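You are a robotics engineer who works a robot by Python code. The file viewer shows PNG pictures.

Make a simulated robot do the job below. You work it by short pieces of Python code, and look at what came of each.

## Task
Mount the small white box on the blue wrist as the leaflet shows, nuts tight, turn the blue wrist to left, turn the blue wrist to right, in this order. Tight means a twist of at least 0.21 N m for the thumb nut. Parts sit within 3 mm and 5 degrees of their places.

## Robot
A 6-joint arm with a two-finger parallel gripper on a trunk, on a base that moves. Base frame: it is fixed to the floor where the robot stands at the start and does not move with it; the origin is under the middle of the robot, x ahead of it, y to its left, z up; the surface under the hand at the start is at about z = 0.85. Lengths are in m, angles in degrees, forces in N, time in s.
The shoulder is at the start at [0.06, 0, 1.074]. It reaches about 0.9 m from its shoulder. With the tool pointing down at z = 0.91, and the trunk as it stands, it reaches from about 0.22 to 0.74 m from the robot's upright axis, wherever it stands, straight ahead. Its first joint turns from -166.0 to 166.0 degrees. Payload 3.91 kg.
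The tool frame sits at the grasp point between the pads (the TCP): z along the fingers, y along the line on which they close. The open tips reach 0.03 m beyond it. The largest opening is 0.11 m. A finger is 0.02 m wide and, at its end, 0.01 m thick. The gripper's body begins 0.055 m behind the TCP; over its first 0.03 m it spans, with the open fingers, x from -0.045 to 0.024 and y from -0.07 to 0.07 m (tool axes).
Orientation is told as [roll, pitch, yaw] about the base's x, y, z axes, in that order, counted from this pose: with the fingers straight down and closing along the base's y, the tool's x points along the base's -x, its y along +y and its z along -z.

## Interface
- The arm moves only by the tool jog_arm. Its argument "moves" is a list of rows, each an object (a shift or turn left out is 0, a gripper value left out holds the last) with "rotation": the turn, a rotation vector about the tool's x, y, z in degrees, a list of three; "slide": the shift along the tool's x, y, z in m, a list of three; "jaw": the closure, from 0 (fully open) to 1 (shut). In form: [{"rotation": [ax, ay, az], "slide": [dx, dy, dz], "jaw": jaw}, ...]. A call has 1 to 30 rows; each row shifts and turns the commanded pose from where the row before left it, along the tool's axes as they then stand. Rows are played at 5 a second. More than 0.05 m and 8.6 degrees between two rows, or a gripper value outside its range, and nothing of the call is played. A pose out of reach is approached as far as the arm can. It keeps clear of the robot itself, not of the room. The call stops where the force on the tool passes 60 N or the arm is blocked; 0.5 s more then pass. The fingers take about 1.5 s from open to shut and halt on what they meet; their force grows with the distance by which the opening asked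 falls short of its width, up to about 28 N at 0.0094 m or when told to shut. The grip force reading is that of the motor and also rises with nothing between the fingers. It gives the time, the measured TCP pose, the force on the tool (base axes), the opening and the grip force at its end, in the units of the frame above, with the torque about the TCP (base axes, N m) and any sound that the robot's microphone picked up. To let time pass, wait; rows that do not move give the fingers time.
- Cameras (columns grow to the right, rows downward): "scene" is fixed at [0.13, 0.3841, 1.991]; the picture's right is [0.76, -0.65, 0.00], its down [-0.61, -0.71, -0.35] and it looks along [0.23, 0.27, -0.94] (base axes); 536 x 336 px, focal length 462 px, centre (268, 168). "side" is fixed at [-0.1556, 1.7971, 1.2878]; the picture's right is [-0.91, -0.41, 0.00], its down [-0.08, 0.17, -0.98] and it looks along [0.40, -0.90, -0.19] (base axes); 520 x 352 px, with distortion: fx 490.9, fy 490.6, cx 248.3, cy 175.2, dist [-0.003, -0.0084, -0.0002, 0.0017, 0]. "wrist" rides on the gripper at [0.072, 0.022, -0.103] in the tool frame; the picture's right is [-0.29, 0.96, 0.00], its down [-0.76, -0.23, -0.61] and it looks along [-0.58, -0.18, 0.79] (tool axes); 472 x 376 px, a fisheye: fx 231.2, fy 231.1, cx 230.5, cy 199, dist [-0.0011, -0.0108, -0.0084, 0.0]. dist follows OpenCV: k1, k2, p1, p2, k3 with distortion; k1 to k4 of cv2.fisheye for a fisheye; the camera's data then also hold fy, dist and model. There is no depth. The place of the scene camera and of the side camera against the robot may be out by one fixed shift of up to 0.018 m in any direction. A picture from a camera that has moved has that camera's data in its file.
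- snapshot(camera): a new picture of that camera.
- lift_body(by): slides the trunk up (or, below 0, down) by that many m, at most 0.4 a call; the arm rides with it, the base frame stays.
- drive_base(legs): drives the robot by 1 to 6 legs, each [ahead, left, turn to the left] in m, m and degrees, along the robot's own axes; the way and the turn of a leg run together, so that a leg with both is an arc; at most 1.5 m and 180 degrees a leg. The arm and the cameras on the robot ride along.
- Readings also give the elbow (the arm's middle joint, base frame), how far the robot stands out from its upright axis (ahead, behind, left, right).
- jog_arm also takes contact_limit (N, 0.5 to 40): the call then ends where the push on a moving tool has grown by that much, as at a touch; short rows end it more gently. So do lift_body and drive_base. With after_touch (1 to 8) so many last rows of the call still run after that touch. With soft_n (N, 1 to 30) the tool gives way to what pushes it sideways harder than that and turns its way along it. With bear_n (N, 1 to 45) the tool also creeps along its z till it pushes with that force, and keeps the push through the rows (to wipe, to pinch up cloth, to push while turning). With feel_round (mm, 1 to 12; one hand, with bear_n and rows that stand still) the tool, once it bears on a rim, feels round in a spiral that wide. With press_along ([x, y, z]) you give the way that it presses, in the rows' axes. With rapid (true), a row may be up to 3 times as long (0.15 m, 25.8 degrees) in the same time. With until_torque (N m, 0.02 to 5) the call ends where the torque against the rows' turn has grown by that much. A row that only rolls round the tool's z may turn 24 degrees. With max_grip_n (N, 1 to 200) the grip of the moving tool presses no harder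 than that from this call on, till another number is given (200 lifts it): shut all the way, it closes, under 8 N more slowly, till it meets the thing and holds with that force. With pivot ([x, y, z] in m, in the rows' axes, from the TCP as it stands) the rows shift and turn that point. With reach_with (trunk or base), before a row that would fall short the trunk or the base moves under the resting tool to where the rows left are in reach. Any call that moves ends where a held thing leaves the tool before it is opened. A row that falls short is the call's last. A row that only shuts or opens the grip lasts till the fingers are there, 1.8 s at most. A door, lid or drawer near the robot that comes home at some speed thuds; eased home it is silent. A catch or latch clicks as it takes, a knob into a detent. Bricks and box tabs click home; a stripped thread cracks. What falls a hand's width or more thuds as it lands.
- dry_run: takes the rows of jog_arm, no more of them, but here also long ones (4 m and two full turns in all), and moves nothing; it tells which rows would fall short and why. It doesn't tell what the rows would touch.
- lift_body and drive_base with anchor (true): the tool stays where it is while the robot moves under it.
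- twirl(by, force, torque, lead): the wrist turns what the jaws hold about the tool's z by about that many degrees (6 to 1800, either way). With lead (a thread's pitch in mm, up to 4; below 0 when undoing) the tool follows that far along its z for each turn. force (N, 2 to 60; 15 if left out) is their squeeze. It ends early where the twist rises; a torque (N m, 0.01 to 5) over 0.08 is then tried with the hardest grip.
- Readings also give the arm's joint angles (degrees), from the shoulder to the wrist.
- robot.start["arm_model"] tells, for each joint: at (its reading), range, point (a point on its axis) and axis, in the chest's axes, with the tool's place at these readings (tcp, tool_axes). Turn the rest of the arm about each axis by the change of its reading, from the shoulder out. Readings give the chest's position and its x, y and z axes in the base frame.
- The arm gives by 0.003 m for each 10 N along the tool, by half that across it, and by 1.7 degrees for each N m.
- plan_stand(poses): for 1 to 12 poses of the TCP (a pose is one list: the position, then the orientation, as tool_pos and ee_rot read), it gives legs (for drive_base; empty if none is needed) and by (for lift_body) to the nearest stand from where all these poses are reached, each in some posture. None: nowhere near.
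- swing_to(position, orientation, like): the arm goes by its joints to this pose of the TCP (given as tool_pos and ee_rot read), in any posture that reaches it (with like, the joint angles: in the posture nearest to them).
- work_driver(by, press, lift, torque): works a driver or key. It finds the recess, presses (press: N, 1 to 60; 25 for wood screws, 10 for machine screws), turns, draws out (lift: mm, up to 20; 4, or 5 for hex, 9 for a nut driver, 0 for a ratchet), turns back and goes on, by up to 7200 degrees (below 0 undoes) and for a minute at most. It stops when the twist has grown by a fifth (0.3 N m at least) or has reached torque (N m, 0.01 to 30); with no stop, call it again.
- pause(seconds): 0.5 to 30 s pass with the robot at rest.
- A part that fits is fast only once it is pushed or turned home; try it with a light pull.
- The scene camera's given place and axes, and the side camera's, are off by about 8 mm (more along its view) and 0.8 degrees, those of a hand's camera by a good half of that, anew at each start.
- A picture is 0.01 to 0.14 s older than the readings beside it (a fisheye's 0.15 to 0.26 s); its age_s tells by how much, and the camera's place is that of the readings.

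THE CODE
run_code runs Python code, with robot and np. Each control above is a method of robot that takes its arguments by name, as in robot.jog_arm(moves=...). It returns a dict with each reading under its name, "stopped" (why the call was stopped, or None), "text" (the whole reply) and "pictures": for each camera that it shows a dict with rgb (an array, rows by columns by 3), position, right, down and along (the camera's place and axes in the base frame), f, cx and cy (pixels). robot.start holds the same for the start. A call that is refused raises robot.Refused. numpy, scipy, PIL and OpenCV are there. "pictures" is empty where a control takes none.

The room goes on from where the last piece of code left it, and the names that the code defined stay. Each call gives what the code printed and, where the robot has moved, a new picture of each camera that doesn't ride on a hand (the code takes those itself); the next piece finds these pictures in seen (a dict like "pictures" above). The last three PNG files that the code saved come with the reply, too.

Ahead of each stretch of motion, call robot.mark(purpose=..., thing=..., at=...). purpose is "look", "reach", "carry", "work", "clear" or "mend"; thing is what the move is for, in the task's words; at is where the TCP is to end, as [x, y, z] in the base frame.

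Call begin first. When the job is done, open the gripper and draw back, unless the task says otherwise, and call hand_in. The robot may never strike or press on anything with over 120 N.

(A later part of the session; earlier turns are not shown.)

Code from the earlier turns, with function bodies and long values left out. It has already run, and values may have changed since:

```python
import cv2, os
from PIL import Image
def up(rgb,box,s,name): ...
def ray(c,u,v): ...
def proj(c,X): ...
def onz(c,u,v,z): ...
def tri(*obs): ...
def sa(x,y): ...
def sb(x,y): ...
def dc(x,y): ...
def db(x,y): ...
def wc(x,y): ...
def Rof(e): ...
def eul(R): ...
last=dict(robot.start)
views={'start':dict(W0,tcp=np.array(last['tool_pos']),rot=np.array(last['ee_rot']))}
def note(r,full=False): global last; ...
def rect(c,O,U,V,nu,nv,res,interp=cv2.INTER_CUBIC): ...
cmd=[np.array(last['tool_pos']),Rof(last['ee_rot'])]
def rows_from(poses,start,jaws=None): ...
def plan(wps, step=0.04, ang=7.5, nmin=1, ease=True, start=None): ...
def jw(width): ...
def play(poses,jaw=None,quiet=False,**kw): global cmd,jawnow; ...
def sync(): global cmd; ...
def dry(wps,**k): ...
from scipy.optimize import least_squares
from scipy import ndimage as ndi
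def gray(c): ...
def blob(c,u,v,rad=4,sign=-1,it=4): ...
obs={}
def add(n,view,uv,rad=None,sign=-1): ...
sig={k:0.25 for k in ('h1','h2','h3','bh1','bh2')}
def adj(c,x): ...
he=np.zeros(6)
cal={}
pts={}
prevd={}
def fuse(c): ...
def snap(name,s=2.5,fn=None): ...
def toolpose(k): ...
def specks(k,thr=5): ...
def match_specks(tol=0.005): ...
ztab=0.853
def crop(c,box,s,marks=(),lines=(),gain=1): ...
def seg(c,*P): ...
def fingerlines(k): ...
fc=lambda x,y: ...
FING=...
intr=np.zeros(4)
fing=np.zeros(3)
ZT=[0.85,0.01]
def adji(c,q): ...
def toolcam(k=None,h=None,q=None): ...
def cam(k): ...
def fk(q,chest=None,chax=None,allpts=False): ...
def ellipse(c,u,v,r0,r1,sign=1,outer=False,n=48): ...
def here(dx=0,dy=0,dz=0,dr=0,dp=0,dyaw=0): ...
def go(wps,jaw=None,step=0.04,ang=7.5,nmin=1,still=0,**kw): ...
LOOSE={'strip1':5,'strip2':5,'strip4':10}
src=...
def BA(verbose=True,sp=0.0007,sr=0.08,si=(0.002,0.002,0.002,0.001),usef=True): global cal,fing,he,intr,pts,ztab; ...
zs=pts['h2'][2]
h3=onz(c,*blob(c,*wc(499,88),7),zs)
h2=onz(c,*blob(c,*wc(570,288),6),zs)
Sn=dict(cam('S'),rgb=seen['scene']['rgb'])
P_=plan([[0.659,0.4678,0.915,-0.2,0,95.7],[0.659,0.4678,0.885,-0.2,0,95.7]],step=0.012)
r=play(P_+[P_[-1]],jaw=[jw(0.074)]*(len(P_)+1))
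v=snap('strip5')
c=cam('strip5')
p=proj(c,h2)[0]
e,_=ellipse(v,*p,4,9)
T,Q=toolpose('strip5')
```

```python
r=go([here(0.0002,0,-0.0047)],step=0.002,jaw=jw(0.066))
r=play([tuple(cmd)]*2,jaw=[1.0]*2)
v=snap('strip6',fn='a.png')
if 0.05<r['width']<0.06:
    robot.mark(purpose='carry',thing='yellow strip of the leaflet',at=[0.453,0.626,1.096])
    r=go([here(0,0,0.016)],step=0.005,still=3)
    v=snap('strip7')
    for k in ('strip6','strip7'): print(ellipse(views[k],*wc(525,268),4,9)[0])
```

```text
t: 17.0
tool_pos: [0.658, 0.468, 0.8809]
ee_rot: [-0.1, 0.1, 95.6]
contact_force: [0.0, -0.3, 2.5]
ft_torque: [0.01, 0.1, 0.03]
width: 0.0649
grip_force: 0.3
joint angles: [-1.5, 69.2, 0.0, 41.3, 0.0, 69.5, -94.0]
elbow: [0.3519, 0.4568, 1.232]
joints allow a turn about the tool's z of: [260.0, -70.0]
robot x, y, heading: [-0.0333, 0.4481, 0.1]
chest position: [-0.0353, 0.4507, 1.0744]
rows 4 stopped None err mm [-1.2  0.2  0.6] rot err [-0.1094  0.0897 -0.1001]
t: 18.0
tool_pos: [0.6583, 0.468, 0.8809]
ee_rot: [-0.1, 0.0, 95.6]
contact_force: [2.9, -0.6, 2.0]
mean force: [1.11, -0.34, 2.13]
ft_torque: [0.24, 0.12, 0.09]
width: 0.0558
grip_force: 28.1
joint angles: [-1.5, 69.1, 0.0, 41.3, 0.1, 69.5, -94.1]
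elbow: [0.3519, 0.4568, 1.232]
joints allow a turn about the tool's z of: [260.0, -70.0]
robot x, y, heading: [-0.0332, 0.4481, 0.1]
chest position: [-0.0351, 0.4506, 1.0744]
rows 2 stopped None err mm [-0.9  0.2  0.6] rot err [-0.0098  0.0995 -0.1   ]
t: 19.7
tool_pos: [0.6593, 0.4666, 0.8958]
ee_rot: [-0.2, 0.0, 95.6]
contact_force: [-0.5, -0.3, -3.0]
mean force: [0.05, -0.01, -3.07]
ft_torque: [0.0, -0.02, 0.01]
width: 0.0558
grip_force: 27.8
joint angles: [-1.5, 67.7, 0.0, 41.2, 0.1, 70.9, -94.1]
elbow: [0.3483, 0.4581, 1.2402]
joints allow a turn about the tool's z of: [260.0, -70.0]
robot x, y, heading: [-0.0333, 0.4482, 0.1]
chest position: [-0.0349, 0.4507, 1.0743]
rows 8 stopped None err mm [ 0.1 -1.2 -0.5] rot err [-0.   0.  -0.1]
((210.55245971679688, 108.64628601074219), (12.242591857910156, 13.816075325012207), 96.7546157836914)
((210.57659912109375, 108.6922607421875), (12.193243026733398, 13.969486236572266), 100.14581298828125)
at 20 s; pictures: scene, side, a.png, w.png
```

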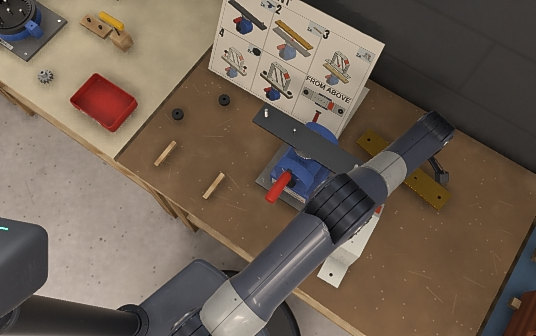

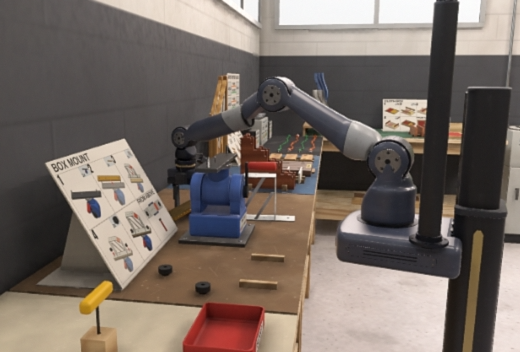

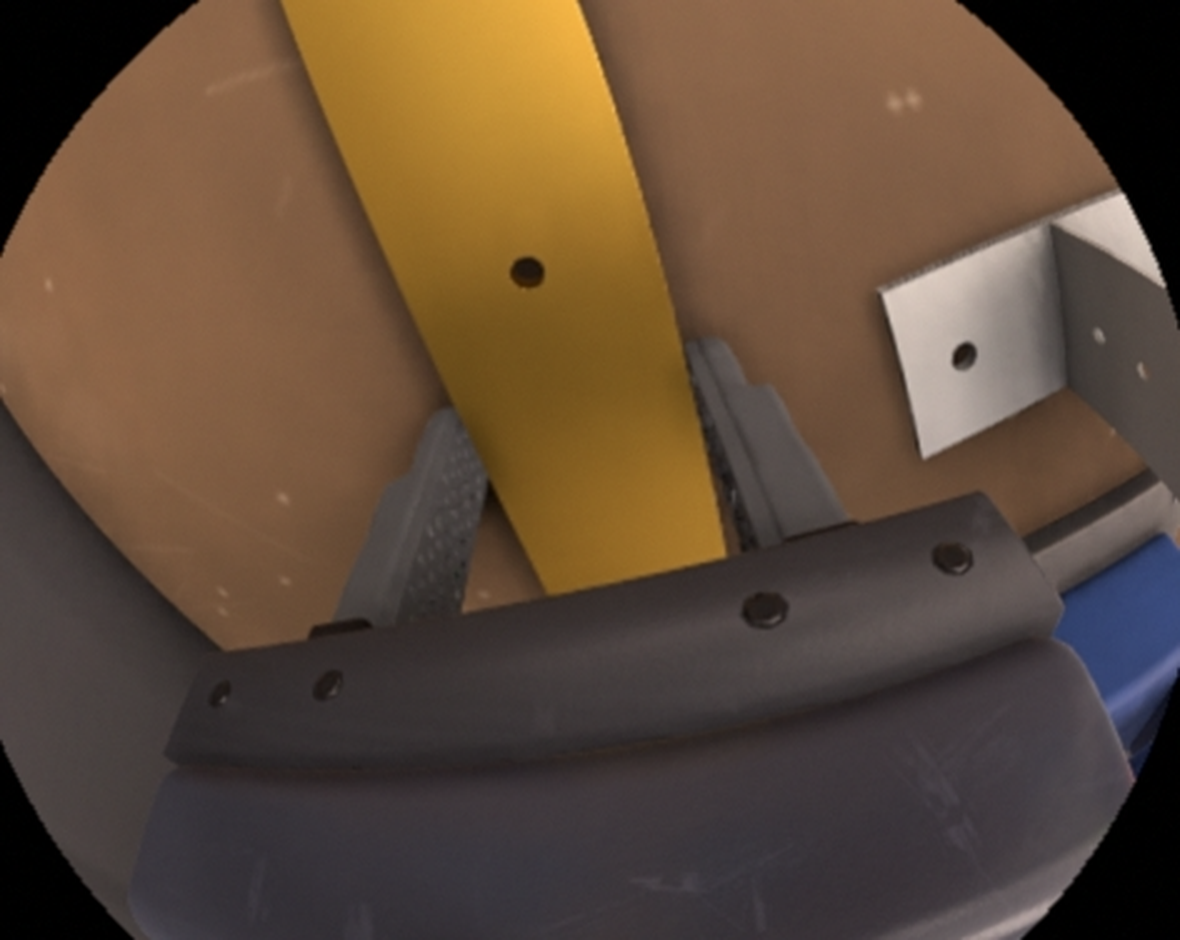

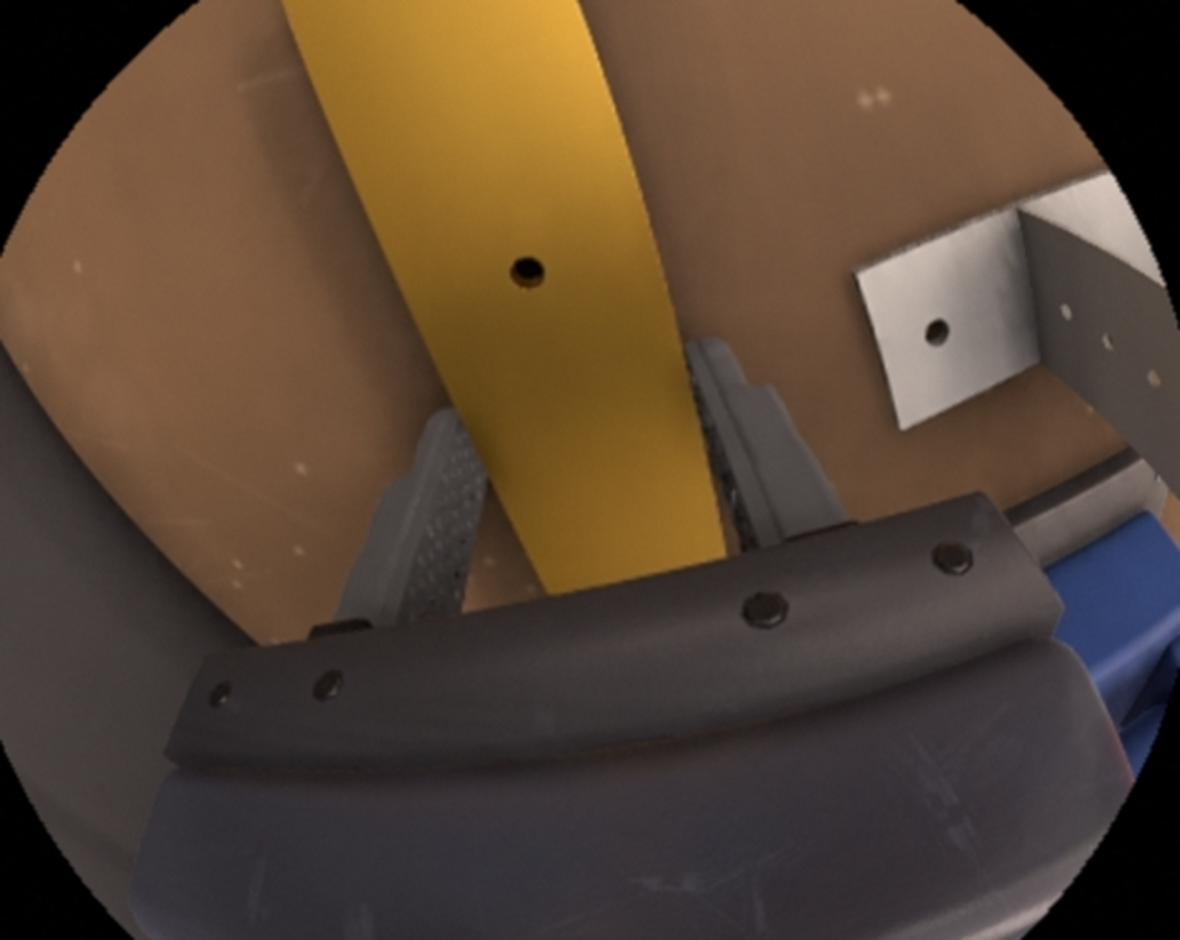

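```python
def frame(deg):
    a=np.radians(deg); t=np.array([np.cos(a),np.sin(a),0]); return t,np.array([t[1],-t[0],0])
def edgepts(c,A,B,nrm,half=0.004,n=30,chan=None,sign=0):
    g=gray(c) if chan is None else chan(c['rgb'].astype(float)); out=[]
    s=np.linspace(-half,half,81)
    for P in np.linspace(A,B,n):
        uv=proj(c,P+s[:,None]*nrm)
        if uv.min()<1 or uv[:,0].max()>g.shape[1]-2 or uv[:,1].max()>g.shape[0]-2: continue
        pr=ndi.map_coordinates(g,[uv[:,1],uv[:,0]],order=3); d=np.gradient(pr); d=np.abs(d) if sign==0 else sign*d; i=np.argmax(d)
        if 2<i<78: out.append((uv[i],s[i],d[i],P))
    return out
pc=np.array([0.4529,0.6264,1.065]); t,n=frame(104.86)
ims=[]
for k in ('start','stand','pass1','S'):
    im=rect(cam(k),pc,-t,-n,1500,400,0.0002)
    cv2.rectangle(im,(75,60),(1425,340),(0,255,255),1)
    for x in (175,550,1325): cv2.circle(im,(x,200),15,(0,255,0),1)
    ims.append(im)
Image.fromarray(np.vstack(ims)).save('a.png')
```

```text
at 20 s; pictures: a.png
```

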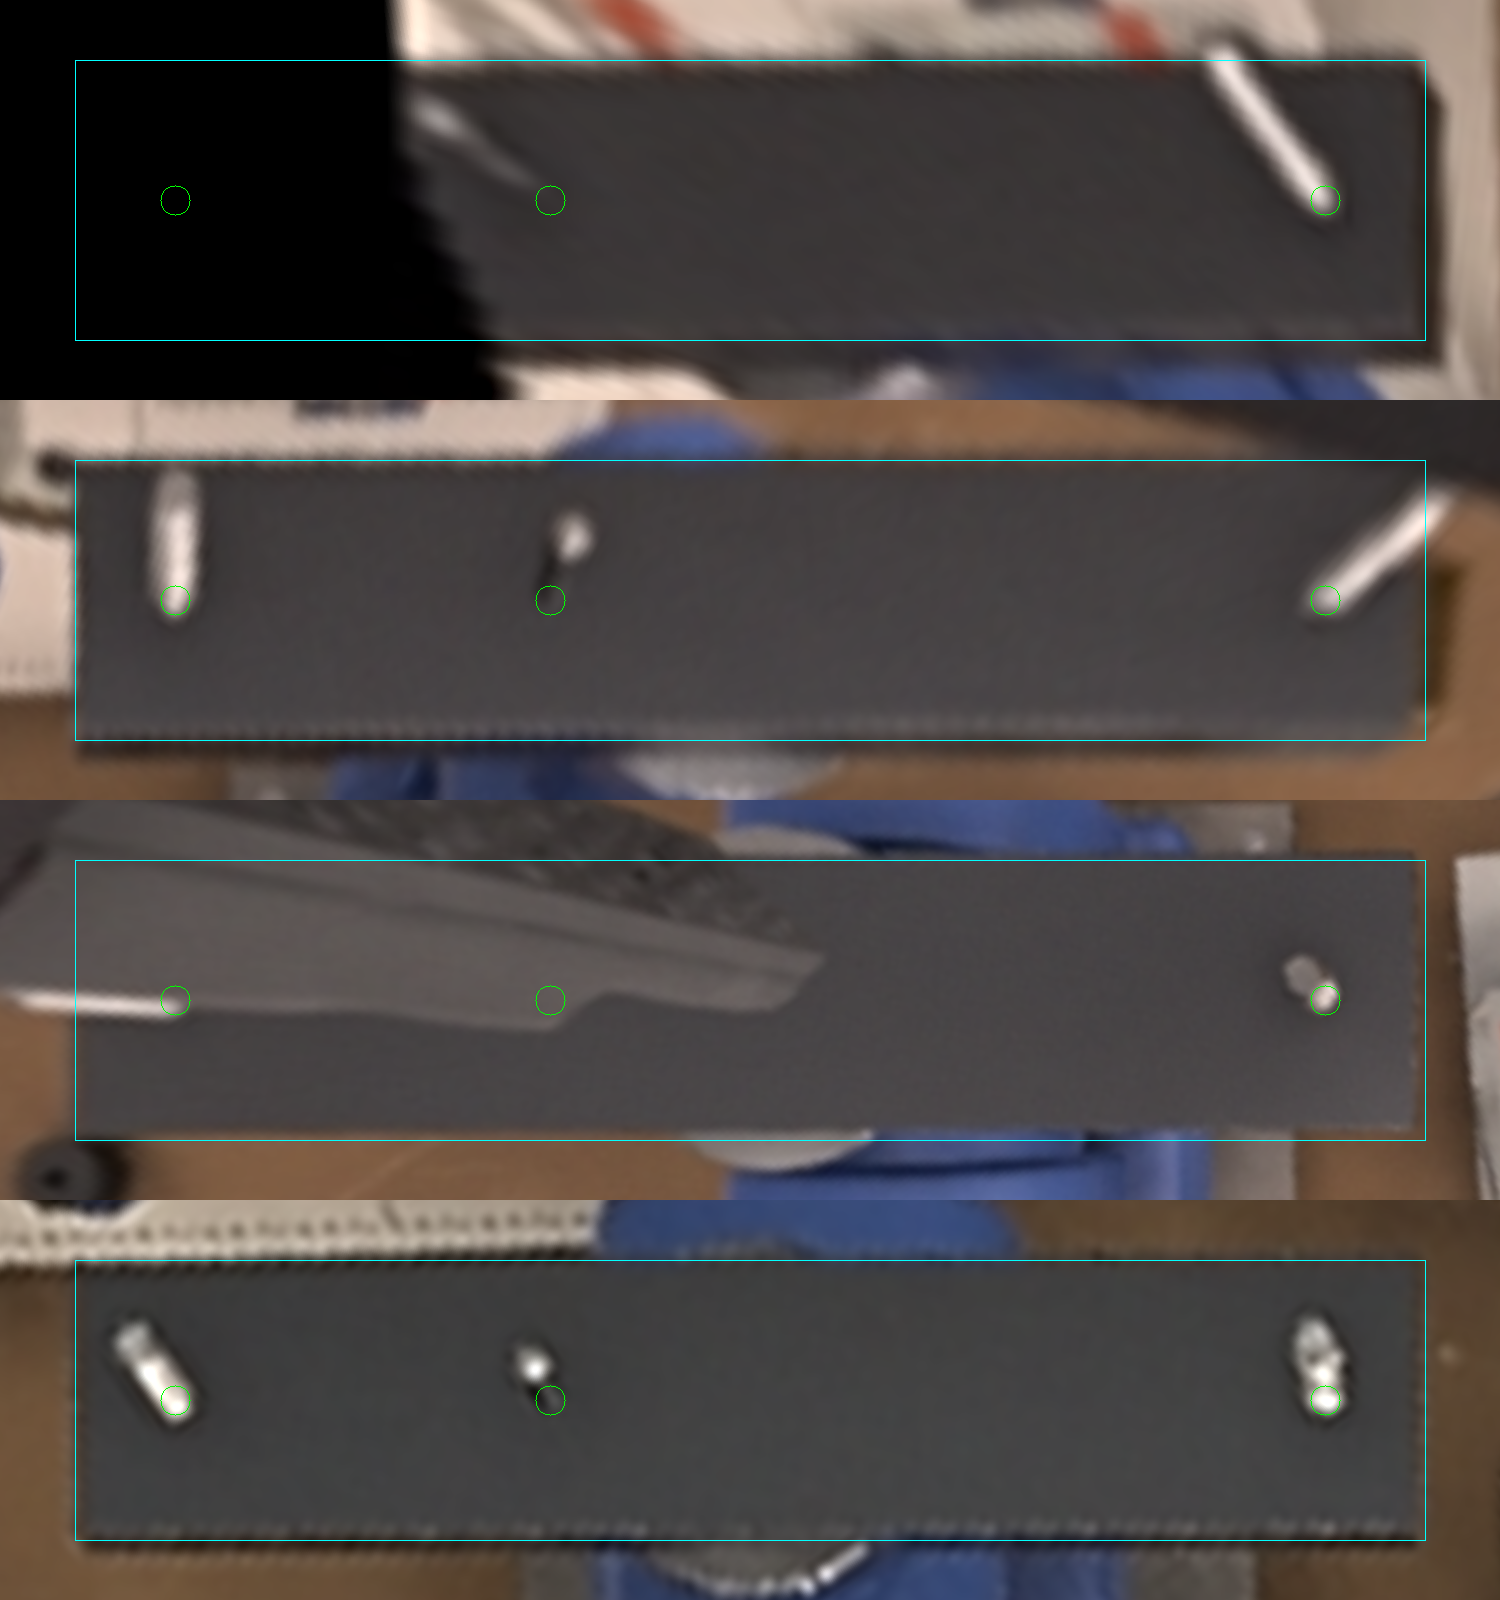

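```python
wps=[[0.656,0.465,1.04,-0.2,0,90],[0.63,0.495,1.165,0,0,45],[0.545,0.632,1.16,0,0,-70]]
P_=plan(wps,step=0.035,ang=7.5); print(len(P_))
le=np.linspace([0.575,0.645,0.85],[0.722,0.68,1.12],30); ob=np.vstack([le,[pts['sRt'],pts['sLt'],pts['pFR'],pts['pNR']]])
dm=[]
for p,R in P_:
    q=(ob-p)@R-[0,0,0.026]; dm.append(np.linalg.norm(np.maximum(np.abs(q)-[0.135,0.028,0.004],0),axis=1).min())
print(np.array(dm))
print(robot.dry_run(moves=rows_from(P_,cmd))['text'])
if min(dm)>0.03:
    r=play(P_+[P_[-1]]*min(2,30-len(P_)))
    v=snap('carry1'); print(ellipse(v,*wc(525,268),4,9)[0])
```

```text
28
[0.0559 0.0558 0.0582 0.0613 0.0652 0.0688 0.071  0.0721 0.0719 0.0718 0.0727 0.0743 0.0756 0.0594 0.0487 0.0471 0.047  0.047  0.0531 0.0644 0.0765
 0.087  0.0855 0.0766 0.0649 0.0586 0.0609 0.0643]
every row is in reach
t: 26.5
tool_pos: [0.5444, 0.6309, 1.1585]
ee_rot: [0.0, -0.2, -70.0]
contact_force: [-0.1, -0.1, -3.9]
mean force: [0.05, -0.02, -3.06]
ft_torque: [0.02, 0.02, -0.01]
width: 0.0558
grip_force: 27.5
joint angles: [-19.2, 40.4, 0.0, 45.5, -0.2, 94.1, 89.2]
elbow: [0.2238, 0.5218, 1.3715]
joints allow a turn about the tool's z of: [80.0, -260.0]
robot x, y, heading: [-0.0333, 0.4482, 0.1]
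chest position: [-0.0354, 0.4512, 1.0743]
rows 30 stopped None err mm [-0.6 -1.1 -1.5] rot err [-0.1879 -0.0684  0.    ]
((210.2746124267578, 108.91614532470703), (12.877023696899414, 14.204514503479004), 92.03118133544922)
at 27 s; pictures: scene, side, w.png
```

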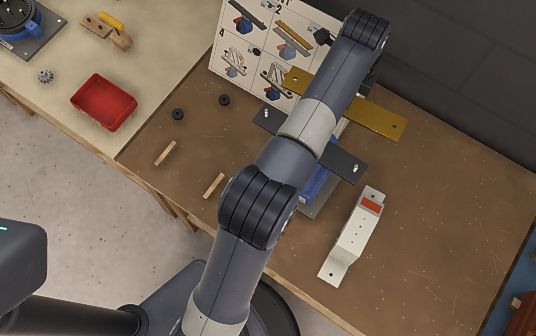

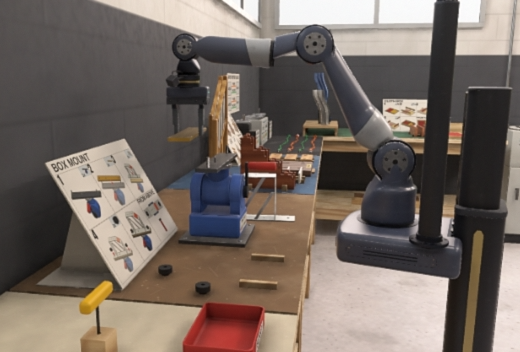

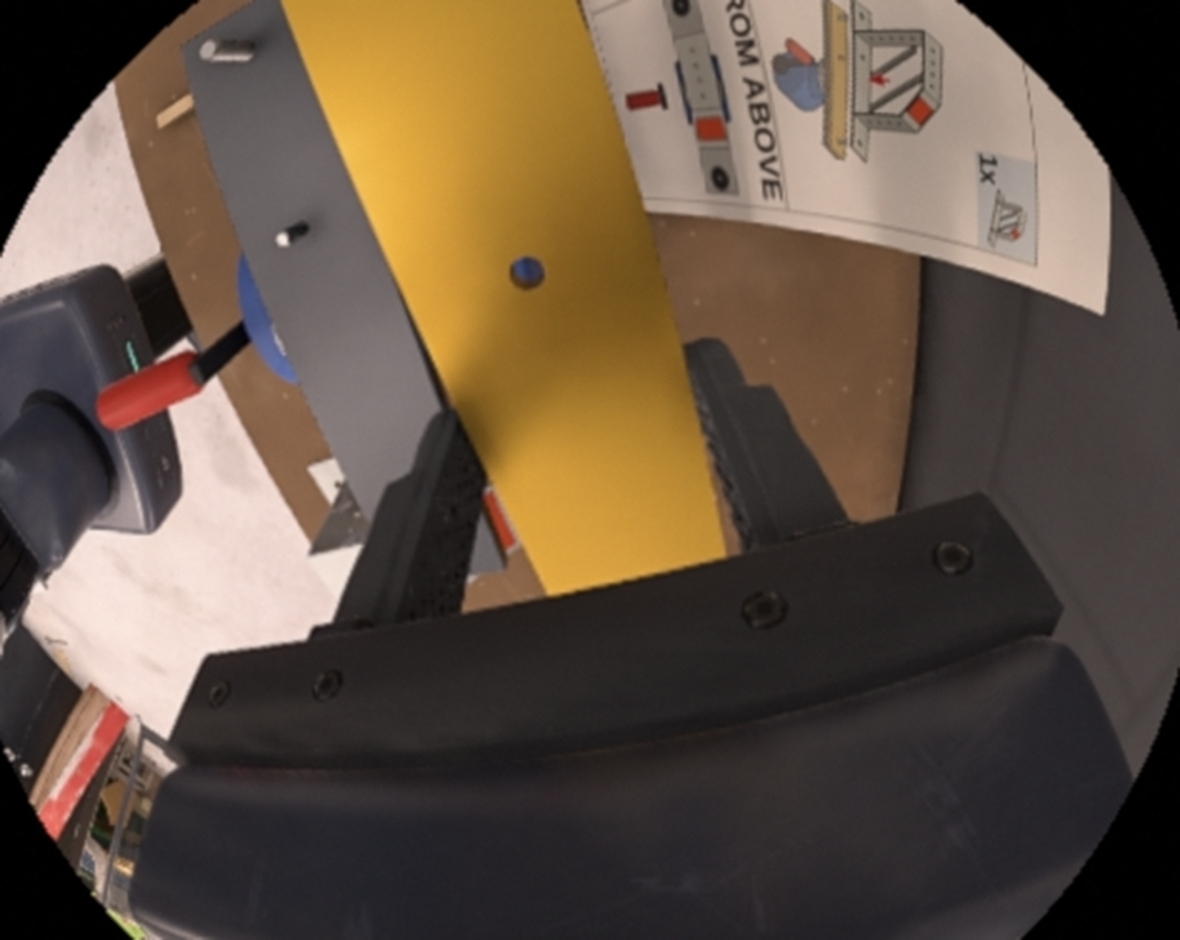

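```python
def tiles(items,half=14,s=16,gain=1.3,cols=4):
    ims=[];boxes=[]
    for k,X in items:
        p=proj(cam(k),X)[0] if len(X)==3 else np.array(X); x0=int(round(p[0]))-half;y0=int(round(p[1]))-half
        im=crop(views[k],(x0,y0,x0+2*half,y0+2*half),s,marks=[p],gain=gain); cv2.putText(im,k,(3,14),0,0.5,(255,255,0),1); ims.append(im); boxes.append((k,x0,y0))
    while len(ims)%cols: ims.append(ims[0]*0)
    global TB; TB=(boxes,half,s,cols)
    return Image.fromarray(np.vstack([np.hstack(ims[i:i+cols]) for i in range(0,len(ims),cols)]))
def tpx(x,y):
    boxes,half,s,cols=TB; W=2*half*s; i=int(y//W)*cols+int(x//W); k,x0,y0=boxes[i]
    return k,(x0+(x%W)/s-.5,y0+(y%W)/s-.5)
dz=np.array([0,0,1.])
tiles([('carry1',pts['sLt']-0.012*dz),('carry1',pts['pint']-0.006*dz),('carry1',pts['pNL']),('carry1',pts['pFR']),
       ('pass1',pts['sRt']),('pass1',pts['pNR']),('pass1',pts['pFR']),('pass1',pts['pNL']),
       ('stand',pts['sLt']),('stand',pts['pint']),('carry1',pts['b1']),('carry1',pts['t1'])]).save('a.png')
```

```text
at 27 s; pictures: a.png
```

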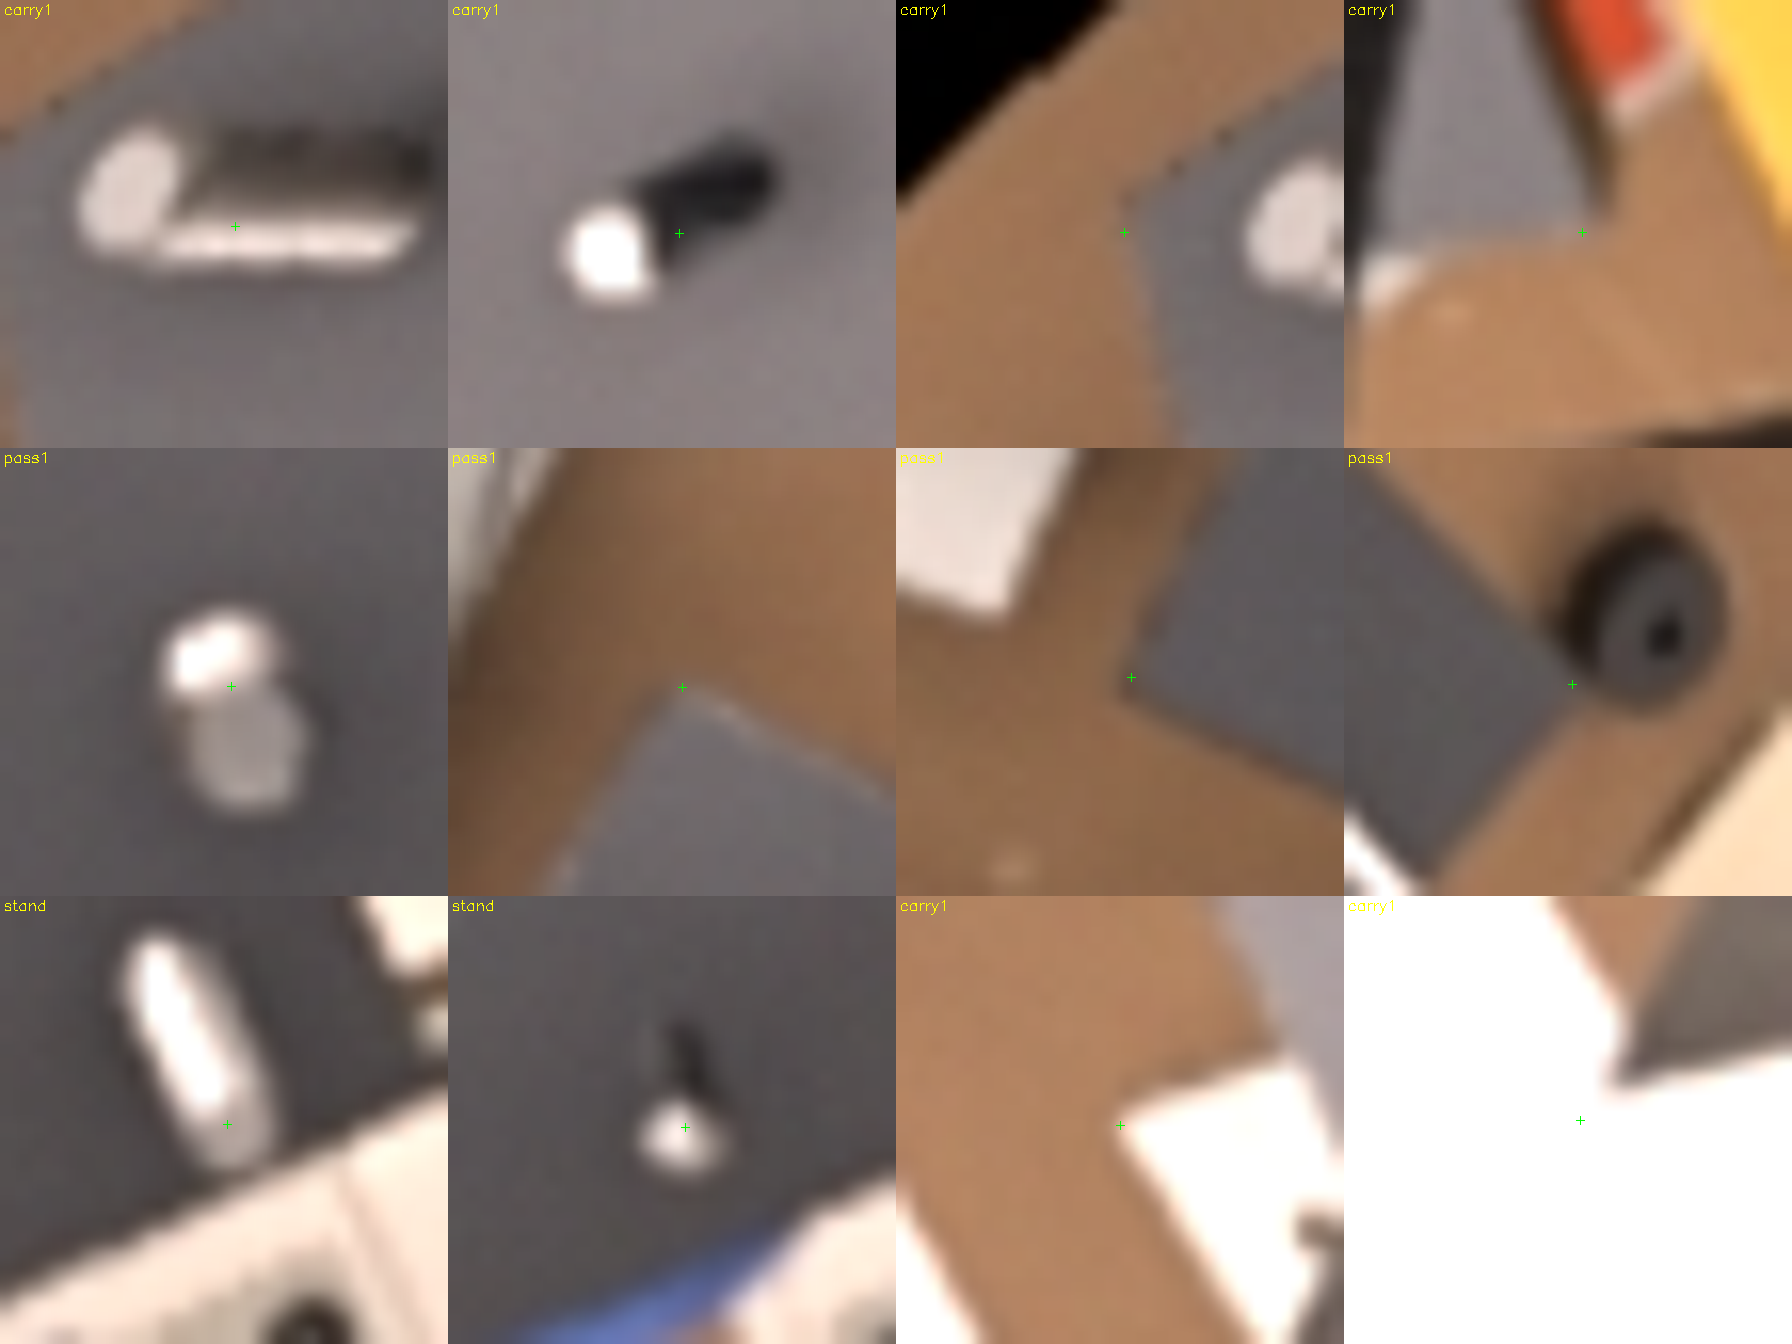

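```python
def addt(n_,x,y,s=0.3):
    k,uv=tpx(x,y); add(n_,k,uv); sig[(n_,k)]=s
addt('sLt',131,192);addt('pint',607,249);addt('pNL',1116,203,.5);addt('pFR',1595,228,.6)
addt('sRt',246,751);addt('pNR',672,671,.5);addt('pFR',1113,697,.5);addt('pNL',1600,693,.6);addt('nut2',1663,636)
addt('sLt',233,1135,.4);addt('pint',681,1137,.4);addt('b1',1115,1118,.5)
match_specks(0.005); BA(['sLt','sRt','pint','pNL','pNR','pFR','nut1','nut2','bh1','bh2'])
d=pts['sLt']-pts['sRt']; print(np.linalg.norm(d),np.degrees(np.arctan2(d[1],d[0])),(pts['sLt']+pts['sRt'])/2)
d=pts['pNL']-pts['pNR']; print(np.linalg.norm(d),np.degrees(np.arctan2(d[1],d[0])))
def ontool(t,uv,z):
    o,d=ray(t,*uv); return o+d*(z-o[2])/d[2]
yel=lambda a:(a[...,0]+a[...,1])/2-a[...,2]
def striphand(k,z=0.0225):
    t=toolcam(k)
    for s in (1,-1):
        E=edgepts(t,np.array([0.095,s*0.028,z]),np.array([-0.045,s*0.028,z]),np.array([0,s,0.]),0.003,50,yel,-1)
        A=np.array([[e[3][0],s*(0.028+e[1])] for e in E]); 
        for _ in range(3):
            co=np.polyfit(A[:,0],A[:,1],1); res=A[:,1]-np.polyval(co,A[:,0]); A=A[np.abs(res)<=max(2*res.std(),0.0001)]
        print(k,s,'deg %.2f y0 %.4f sd %.5f n %d'%(np.degrees(co[0]),co[1],res.std(),len(A)))
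    print('hole',ontool(t,ellipse(views[k],*wc(525,268),4,9)[0][0],z))
for k in ('strip6','strip7','carry1'): striphand(k)
T,Q=toolpose('carry1');print(T,eul(Q),cmd[0],eul(cmd[1]))
```

```text
specks 42 {'start': 50, 'stand': 51, 'pass1': 43, 'strip1': 18, 'S': 112, 'strip2': 12, 'strip3': 9, 'strip4': 19, 'strip5': 11, 'strip6': 10, 'strip7': 11, 'carry1': 12}
cost 147 n 381 he mm [-0.8  1.9  4.8] deg [-0.33 -0.05 -0.05] sd [0.3 0.4 1. ] [0.09 0.11 0.08] ztab 0.8497 0.0010 intr [ 0.0008  0.0008  0.0002 -0.0004] fing [-0.0003  0.001  -0.0001]
D 11 rms 0.28 [-15.    3.   -9.6] [0.14 0.16 0.33]
S 56 rms 0.20 [-7.4 -4.3  2.9] [-0.42  0.14  0.54]
carry1 14 rms 0.12 [ 0.  -0.4  0.3] [ 0.02 -0.   -0.01]
pass1 39 rms 0.16 [-0.4  0.2 -1.1] [ 0.02  0.03 -0.04]
stand 33 rms 0.26 [-0.2  1.5  0. ] [0.05 0.01 0.08]
start 30 rms 0.16 [ 0.9 -0.1 -0. ] [-0.01 -0.08 -0.04]
strip1 18 rms 0.07 [-0.6 -1.1  5.4] [-0.04 -0.06  0.06]
strip2 10 rms 0.08 [-0.5 -0.9  4.6] [-0.03  0.05 -0.02]
strip3 7 rms 0.04 [ 0.2 -0.3  0. ] [-0.02 -0.01 -0.  ]
strip4 17 rms 0.06 [-0.2 -0.6  1.1] [-0.   -0.13  0.04]
strip5 7 rms 0.09 [-0.4 -0.3  0.3] [-0.01  0.    0.04]
strip6 5 rms 0.07 [ 0.5 -0.4  0.3] [ 0.   -0.03 -0.01]
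strip7 6 rms 0.06 [-0.6 -0.  -0.3] [-0.01  0.02  0.02]
bh1 [0.3348 0.3901 0.8541] [0.6 0.6 1.3] max res 0.1
bh2 [0.5513 0.4659 0.853 ] [0.4 0.4 1. ] max res 0.4
nut1 [0.4313 0.9281 0.868 ] [1.4 1.4 2.1] max res 0.4
nut2 [0.3066 0.9763 0.8671] [1.1 1.6 1.8] max res 0.6
sRt [0.4845 0.5186 1.0863] [0.5 0.5 1.5] max res 1.3
sLt [0.4242 0.7387 1.0903] [0.6 0.5 1.1] max res 0.4
pint [0.4433 0.6662 1.0793] [0.5 0.5 1.1] max res 0.6
pNL [0.3924 0.7502 1.065 ] [0.7 0.7 1.2] max res 0.9
pNR [0.4618 0.4913 1.0654] [0.6 0.6 1.5] max res 0.9
pFR [0.5155 0.5059 1.0653] [0.5 0.6 1.3] max res 0.6
0.22826111484595915 105.33325925928465 [0.4543 0.6287 1.0883]
0.26800628371414187 105.00593032540212
strip6 1 deg -0.38 y0 0.0283 sd 0.00005 n 41
strip6 -1 deg -0.45 y0 -0.0278 sd 0.00009 n 44
hole [0.0391 0.     0.0225]
strip7 1 deg -0.37 y0 0.0283 sd 0.00006 n 40
strip7 -1 deg -0.44 y0 -0.0277 sd 0.00013 n 50
hole [0.039  0.     0.0225]
carry1 1 deg -0.48 y0 0.0282 sd 0.00008 n 39
carry1 -1 deg -0.43 y0 -0.0278 sd 0.00008 n 38
hole [ 0.039  -0.0002  0.0225]
[0.5441 0.6312 1.1597] [  0.0348  -0.1755 -69.9926] [0.545 0.632 1.16 ] [  0.   0. -70.]
at 27 s; pictures: none, as the robot has not moved
```

```python
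print(onz(cam('pass1'),*obs['sRt']['pass1'],1.090))
pc=np.array([0.4540,0.6279,1.0653]); t,n=frame(105.1)
rb=lambda a:np.abs(a[...,0]-a[...,2])
def fitedge(k,A,B,nr,chan=None,sign=0,half=0.003,N=60):
    E=edgepts(cam(k),A,B,nr,half,N,chan,sign); d=(B-A)/np.linalg.norm(B-A)
    D=np.array([[(e[3]-A)@d,e[1]] for e in E]); best=None
    rng=np.random.default_rng(0)
    for _ in range(300):
        i,j=rng.choice(len(D),2,replace=False); co=np.polyfit(D[[i,j],0],D[[i,j],1],1); inl=np.abs(D[:,1]-np.polyval(co,D[:,0]))<0.0004
        if best is None or inl.sum()>best.sum(): best=inl
    co=np.polyfit(D[best,0],D[best,1],1)
    print(k,'n',best.sum(),'/',len(D),'off at A %.1f at B %.1f mm, deg %.2f'%(co[1]*1e3,np.polyval(co,np.linalg.norm(B-A))*1e3,np.degrees(co[0])))
fitedge('carry1',pc-0.028*n-0.06*t,pc-0.028*n+0.13*t,-n,rb,1)
fitedge('pass1',pc-0.028*n-0.13*t,pc-0.028*n+0.12*t,-n,rb,1)
fitedge('pass1',pc-0.028*n-0.13*t,pc-0.028*n+0.12*t,-n,None,1)
fitedge('stand',pc+0.028*n-0.09*t,pc+0.028*n+0.11*t,-n,None,-1)
fitedge('start',pc+0.028*n-0.13*t,pc+0.028*n+0.05*t,-n,None,-1)
fitedge('S',pc+0.028*n-0.13*t,pc+0.028*n+0.13*t,-n,None,-1)
```

```text
[0.4843 0.5183 1.09  ]
carry1 n 45 / 60 off at A -1.1 at B -1.4 mm, deg -0.07
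pass1 n 46 / 58 off at A -0.1 at B -0.0 mm, deg 0.02
pass1 n 39 / 60 off at A -0.3 at B 0.1 mm, deg 0.09
stand n 46 / 58 off at A 0.8 at B 0.9 mm, deg 0.03
start n 34 / 56 off at A 1.3 at B 2.0 mm, deg 0.22
S n 34 / 60 off at A 0.2 at B 1.0 mm, deg 0.19
at 27 s; pictures: none, as the robot has not moved
```

```python
r=go([[0.475,0.630,1.142,0,0,-74.5],[0.4545,0.6298,1.126,0,0.1,-75.25]],step=0.025,still=2)
v=snap('over1'); print(ellipse(v,*wc(525,268),4,9)[0]); striphand('over1')
T,Q=toolpose('over1');print(T,eul(Q))
Sn=dict(cam('S'),rgb=seen['scene']['rgb'])
```

```text
t: 28.2
tool_pos: [0.4535, 0.6285, 1.1241]
ee_rot: [-0.1, 0.1, -74.9]
contact_force: [-0.9, -0.1, -3.5]
mean force: [-0.27, -0.38, -3.3]
ft_torque: [-0.03, 0.0, 0.01]
width: 0.0558
grip_force: 28.1
joint angles: [-22.4, 26.7, 0.0, 72.2, 0.2, 81.1, 97.3]
elbow: [0.1494, 0.5043, 1.4133]
joints allow a turn about the tool's z of: [70.0, -270.0]
robot x, y, heading: [-0.0333, 0.4482, 0.1]
chest position: [-0.0361, 0.4509, 1.0739]
rows 8 stopped None err mm [-1.  -1.3 -1.9] rot err [-0.0258  0.0966  0.3502]
((210.37391662597656, 108.8763427734375), (12.653775215148926, 13.817923545837402), 90.41163635253906)
over1 1 deg -0.31 y0 0.0281 sd 0.00008 n 44
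over1 -1 deg -0.43 y0 -0.0278 sd 0.00006 n 43
hole [ 0.039  -0.0001  0.0225]
[0.4529 0.6288 1.1245] [ -0.1225   0.1299 -74.9412]
at 28 s; pictures: scene, side, w.png
```

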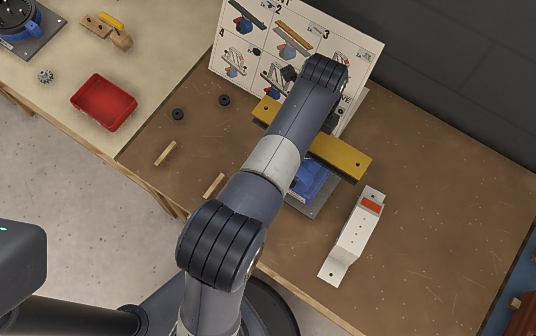

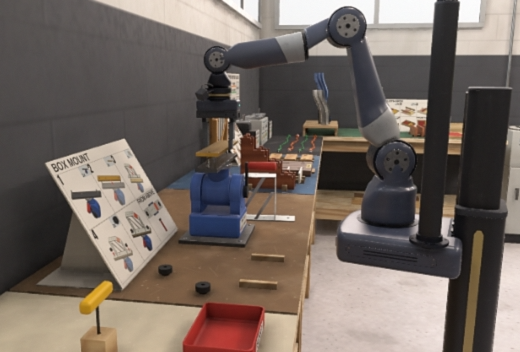

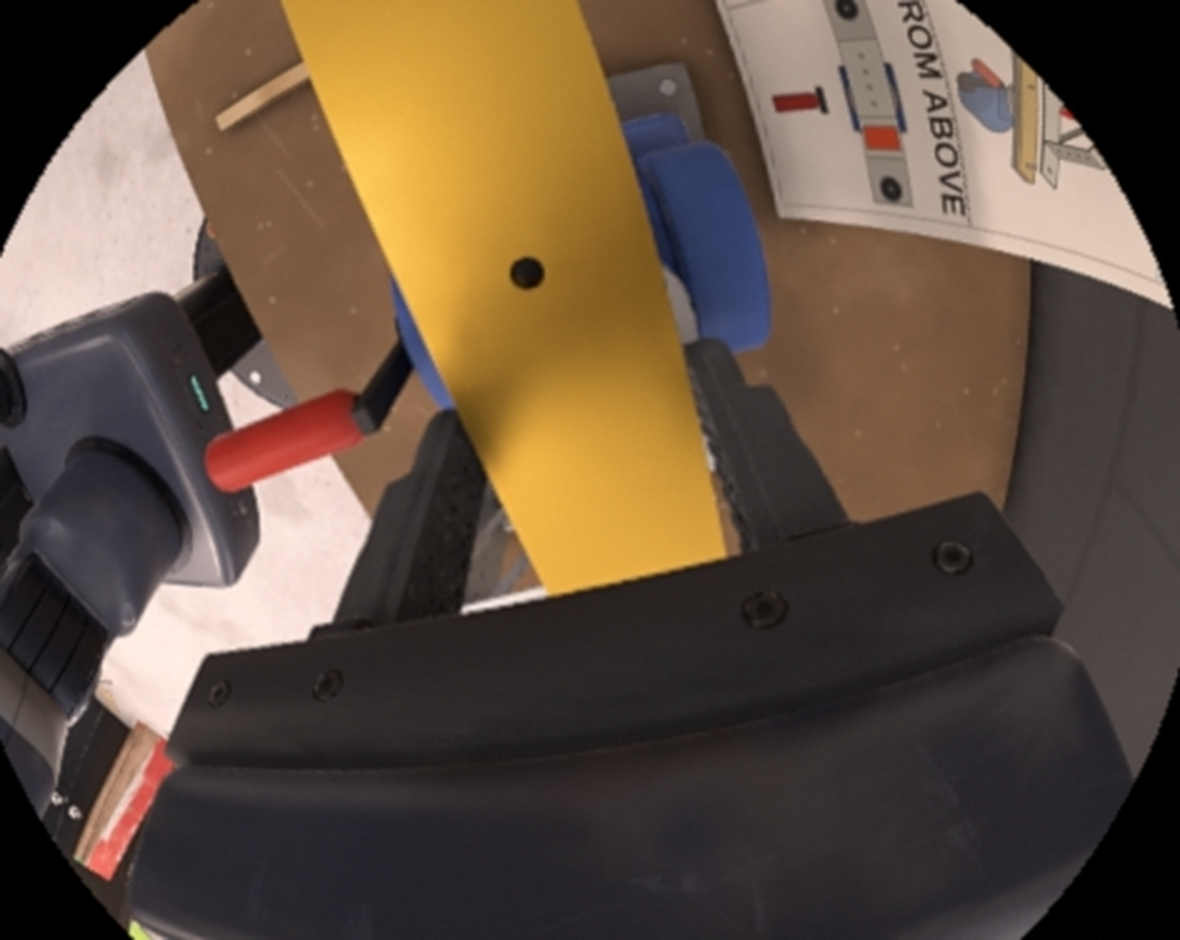

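```python
match_specks(0.005); BA(['sLt','sRt','pint'])
T,Q=toolpose('over1');print(T,eul(Q))
def hand2(T,Q,x): return T+Q@np.array([x-0.001,0.0002-0.0070*x,0.0225])
print('holes by hand',hand2(T,Q,0.115),hand2(T,Q,0.04),hand2(T,Q,-0.115))
Sn=dict(cam('S'),rgb=seen['scene']['rgb'])
for x in (0.115,-0.115):
    p=proj(Sn,hand2(T,Q,x))[0]; print(onz(Sn,*blob(Sn,*p,3),T[2]-0.0225))
ims=[]
for c,z in ((cam('S'),1.090),(Sn,T[2]-0.0225),(cam('S'),1.0645)):
    im=rect(c,[0.4541,0.6282,z],-t,-n,1500,400,0.0002)
    cv2.rectangle(im,(75,60),(1425,340),(0,255,255),1)
    for x in (175,550,1325): cv2.circle(im,(x,200),15,(0,255,0),1)
    ims.append(im)
Image.fromarray(np.vstack(ims)).save('a.png')
```

```text
specks 47 {'start': 50, 'stand': 51, 'pass1': 43, 'strip1': 18, 'S': 112, 'strip2': 12, 'strip3': 9, 'strip4': 19, 'strip5': 11, 'strip6': 10, 'strip7': 11, 'carry1': 12, 'over1': 22}
cost 181 n 415 he mm [-0.9  1.9  5. ] deg [-0.34 -0.02 -0.02] sd [0.2 0.4 1. ] [0.08 0.1  0.08] ztab 0.8494 0.0010 intr [ 0.0007  0.0011  0.0003 -0.0003] fing [-0.0003  0.0009 -0.0001]
D 11 rms 0.28 [-15.    3.1  -9.6] [0.15 0.16 0.33]
S 58 rms 0.21 [-6.8 -4.5  2.8] [-0.4   0.17  0.54]
carry1 16 rms 0.11 [-0.  -0.3  0.2] [ 0.03  0.01 -0.01]
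over1 15 rms 0.29 [ 0.1 -0.2  1.1] [-0.04 -0.06 -0.03]
pass1 39 rms 0.16 [-0.4  0.2 -1.3] [ 0.01  0.01 -0.03]
stand 36 rms 0.25 [-0.2  1.5 -0.1] [0.05 0.02 0.09]
start 30 rms 0.16 [ 0.9 -0.1 -0.2] [-0.02 -0.07 -0.04]
strip1 18 rms 0.07 [-0.7 -1.1  5.2] [-0.04 -0.08  0.06]
strip2 10 rms 0.08 [-0.5 -0.9  4.5] [-0.04  0.05 -0.02]
strip3 7 rms 0.04 [ 0.2 -0.3 -0.1] [-0.02 -0.01  0.  ]
strip4 17 rms 0.06 [-0.2 -0.6  1. ] [-0.01 -0.13  0.04]
strip5 7 rms 0.09 [-0.4 -0.3  0.2] [-0.01  0.    0.04]
strip6 5 rms 0.07 [ 0.5 -0.4  0.2] [ 0.   -0.03 -0.01]
strip7 6 rms 0.06 [-0.6  0.  -0.3] [-0.01  0.03  0.02]
sRt [0.4846 0.5187 1.086 ] [0.5 0.5 1.4] max res 1.4
sLt [0.4242 0.7387 1.0901] [0.6 0.5 1.1] max res 0.4
pint [0.4433 0.6663 1.0791] [0.5 0.5 1.1] max res 0.6
[0.4531 0.6286 1.1257] [ -0.08     0.0757 -74.9693]
holes by hand [0.4229 0.7386 1.1033] [0.4429 0.6663 1.1032] [0.4841 0.5169 1.103 ]
[0.4216 0.7372 1.1032]
[0.4825 0.5157 1.1032]
at 28 s; pictures: a.png
```

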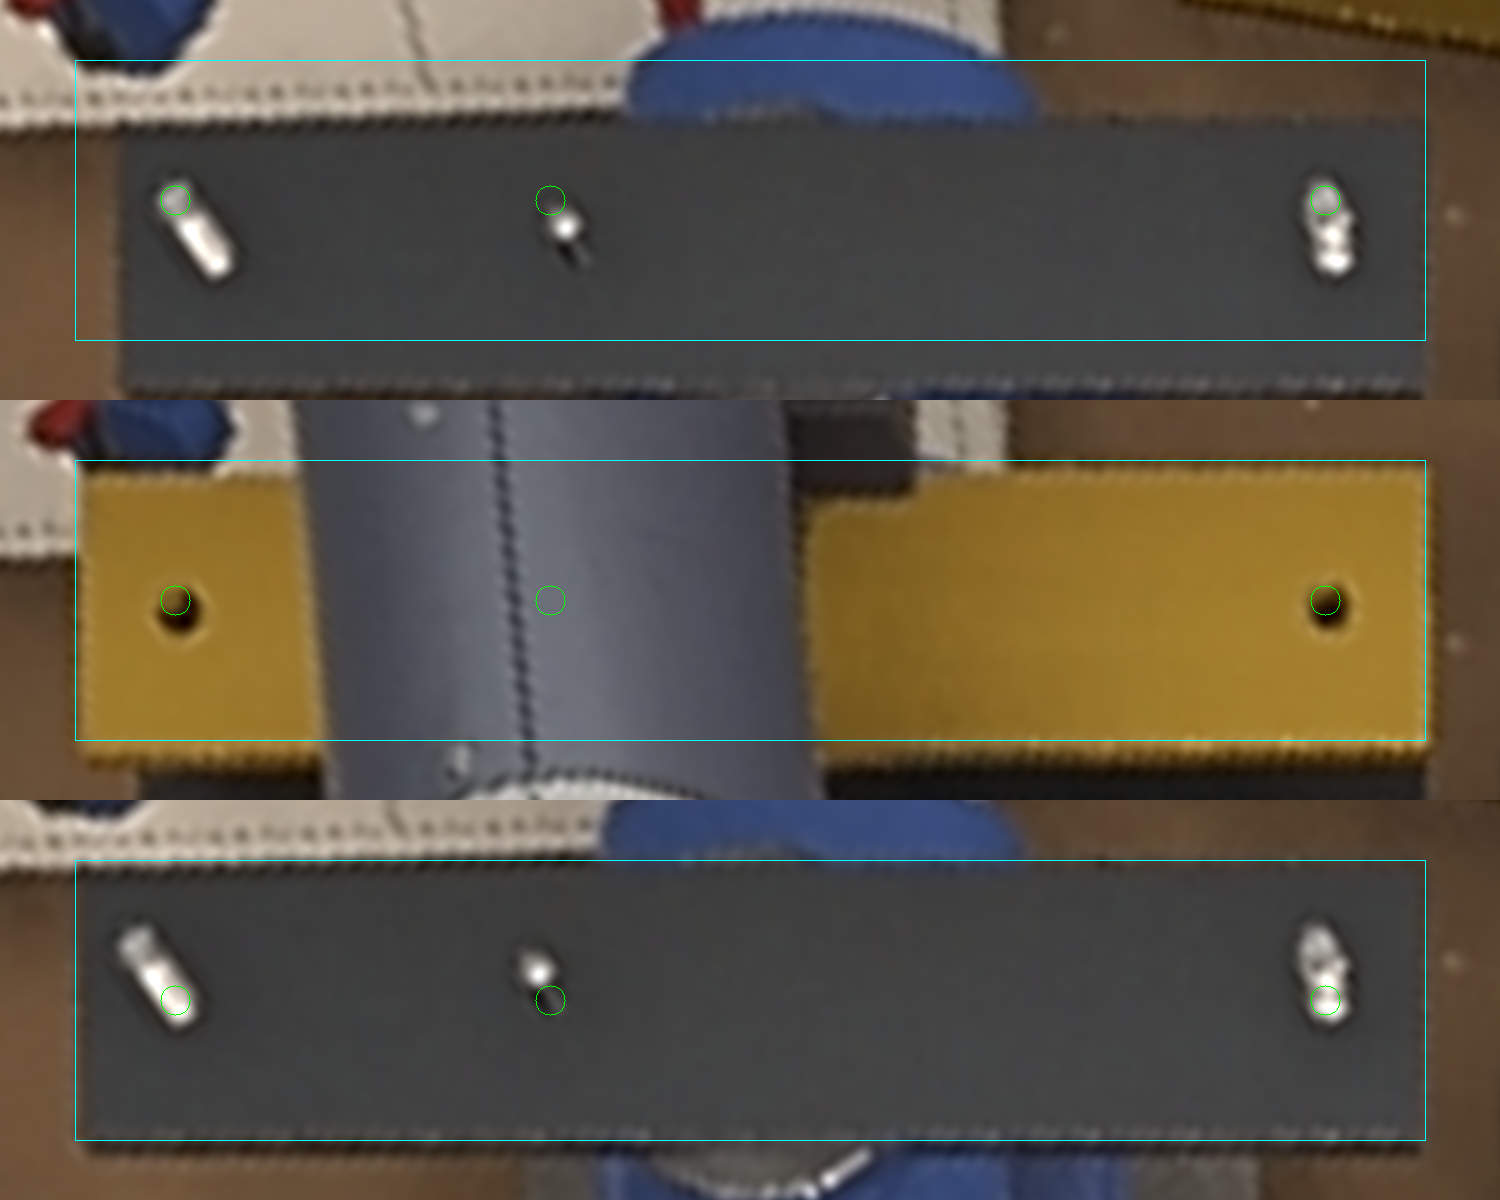

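```python
dd=0.0011*n+0.0006*t
r=go([here(dd[0],dd[1],-0.001,dyaw=-0.2),here(dd[0],dd[1],-0.010,dyaw=-0.2)],step=0.002,still=2,contact_limit=2)
v=snap('over2'); print(ellipse(v,*wc(525,268),4,9)[0]); striphand('over2')
Sn=dict(cam('S'),rgb=seen['scene']['rgb']); Dn=dict(cam('D'),rgb=seen['side']['rgb'])
def sview(z,fn='a.png'):
    Sn=dict(cam('S'),rgb=robot.snapshot(camera='scene')['pictures']['scene']['rgb']); Dn=dict(cam('D'),rgb=robot.snapshot(camera='side')['pictures']['side']['rgb'])
    im=rect(Sn,[0.4541,0.6282,z],-t,-n,1500,400,0.0002)
    cv2.rectangle(im,(75,60),(1425,340),(0,255,255),1)
    for x in (175,550,1325): cv2.circle(im,(x,200),25,(0,255,0),1)
    Image.fromarray(np.vstack([im,crop(Dn,(165,115,290,180),12)])).save(fn)
sview(last['tool_pos'][2]-0.0215)
```

```text
t: 30.2
tool_pos: [0.4543, 0.6299, 1.1145]
ee_rot: [-0.2, 0.1, -75.5]
contact_force: [-0.8, -1.1, -3.7]
mean force: [0.01, -0.02, -4.04]
ft_torque: [-0.02, 0.0, -0.03]
width: 0.0558
grip_force: 27.8
joint angles: [-22.5, 27.5, 0.0, 72.9, 0.2, 79.8, 97.9]
elbow: [0.1527, 0.5027, 1.413]
joints allow a turn about the tool's z of: [70.0, -270.0]
robot x, y, heading: [-0.0333, 0.4482, 0.1]
chest position: [-0.0361, 0.4509, 1.0739]
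rows 9 stopped None err mm [-1.1057 -0.7658 -1.5   ] rot err [-0.0502  0.1936 -0.0497]
((210.19654846191406, 108.91690826416016), (12.913064002990723, 13.734539985656738), 74.97023010253906)
over2 1 deg -0.32 y0 0.0281 sd 0.00008 n 47
over2 -1 deg -0.44 y0 -0.0278 sd 0.00006 n 43
hole [ 0.0389 -0.0002  0.0225]
at 30 s; pictures: scene, side, w.png, a.png
```

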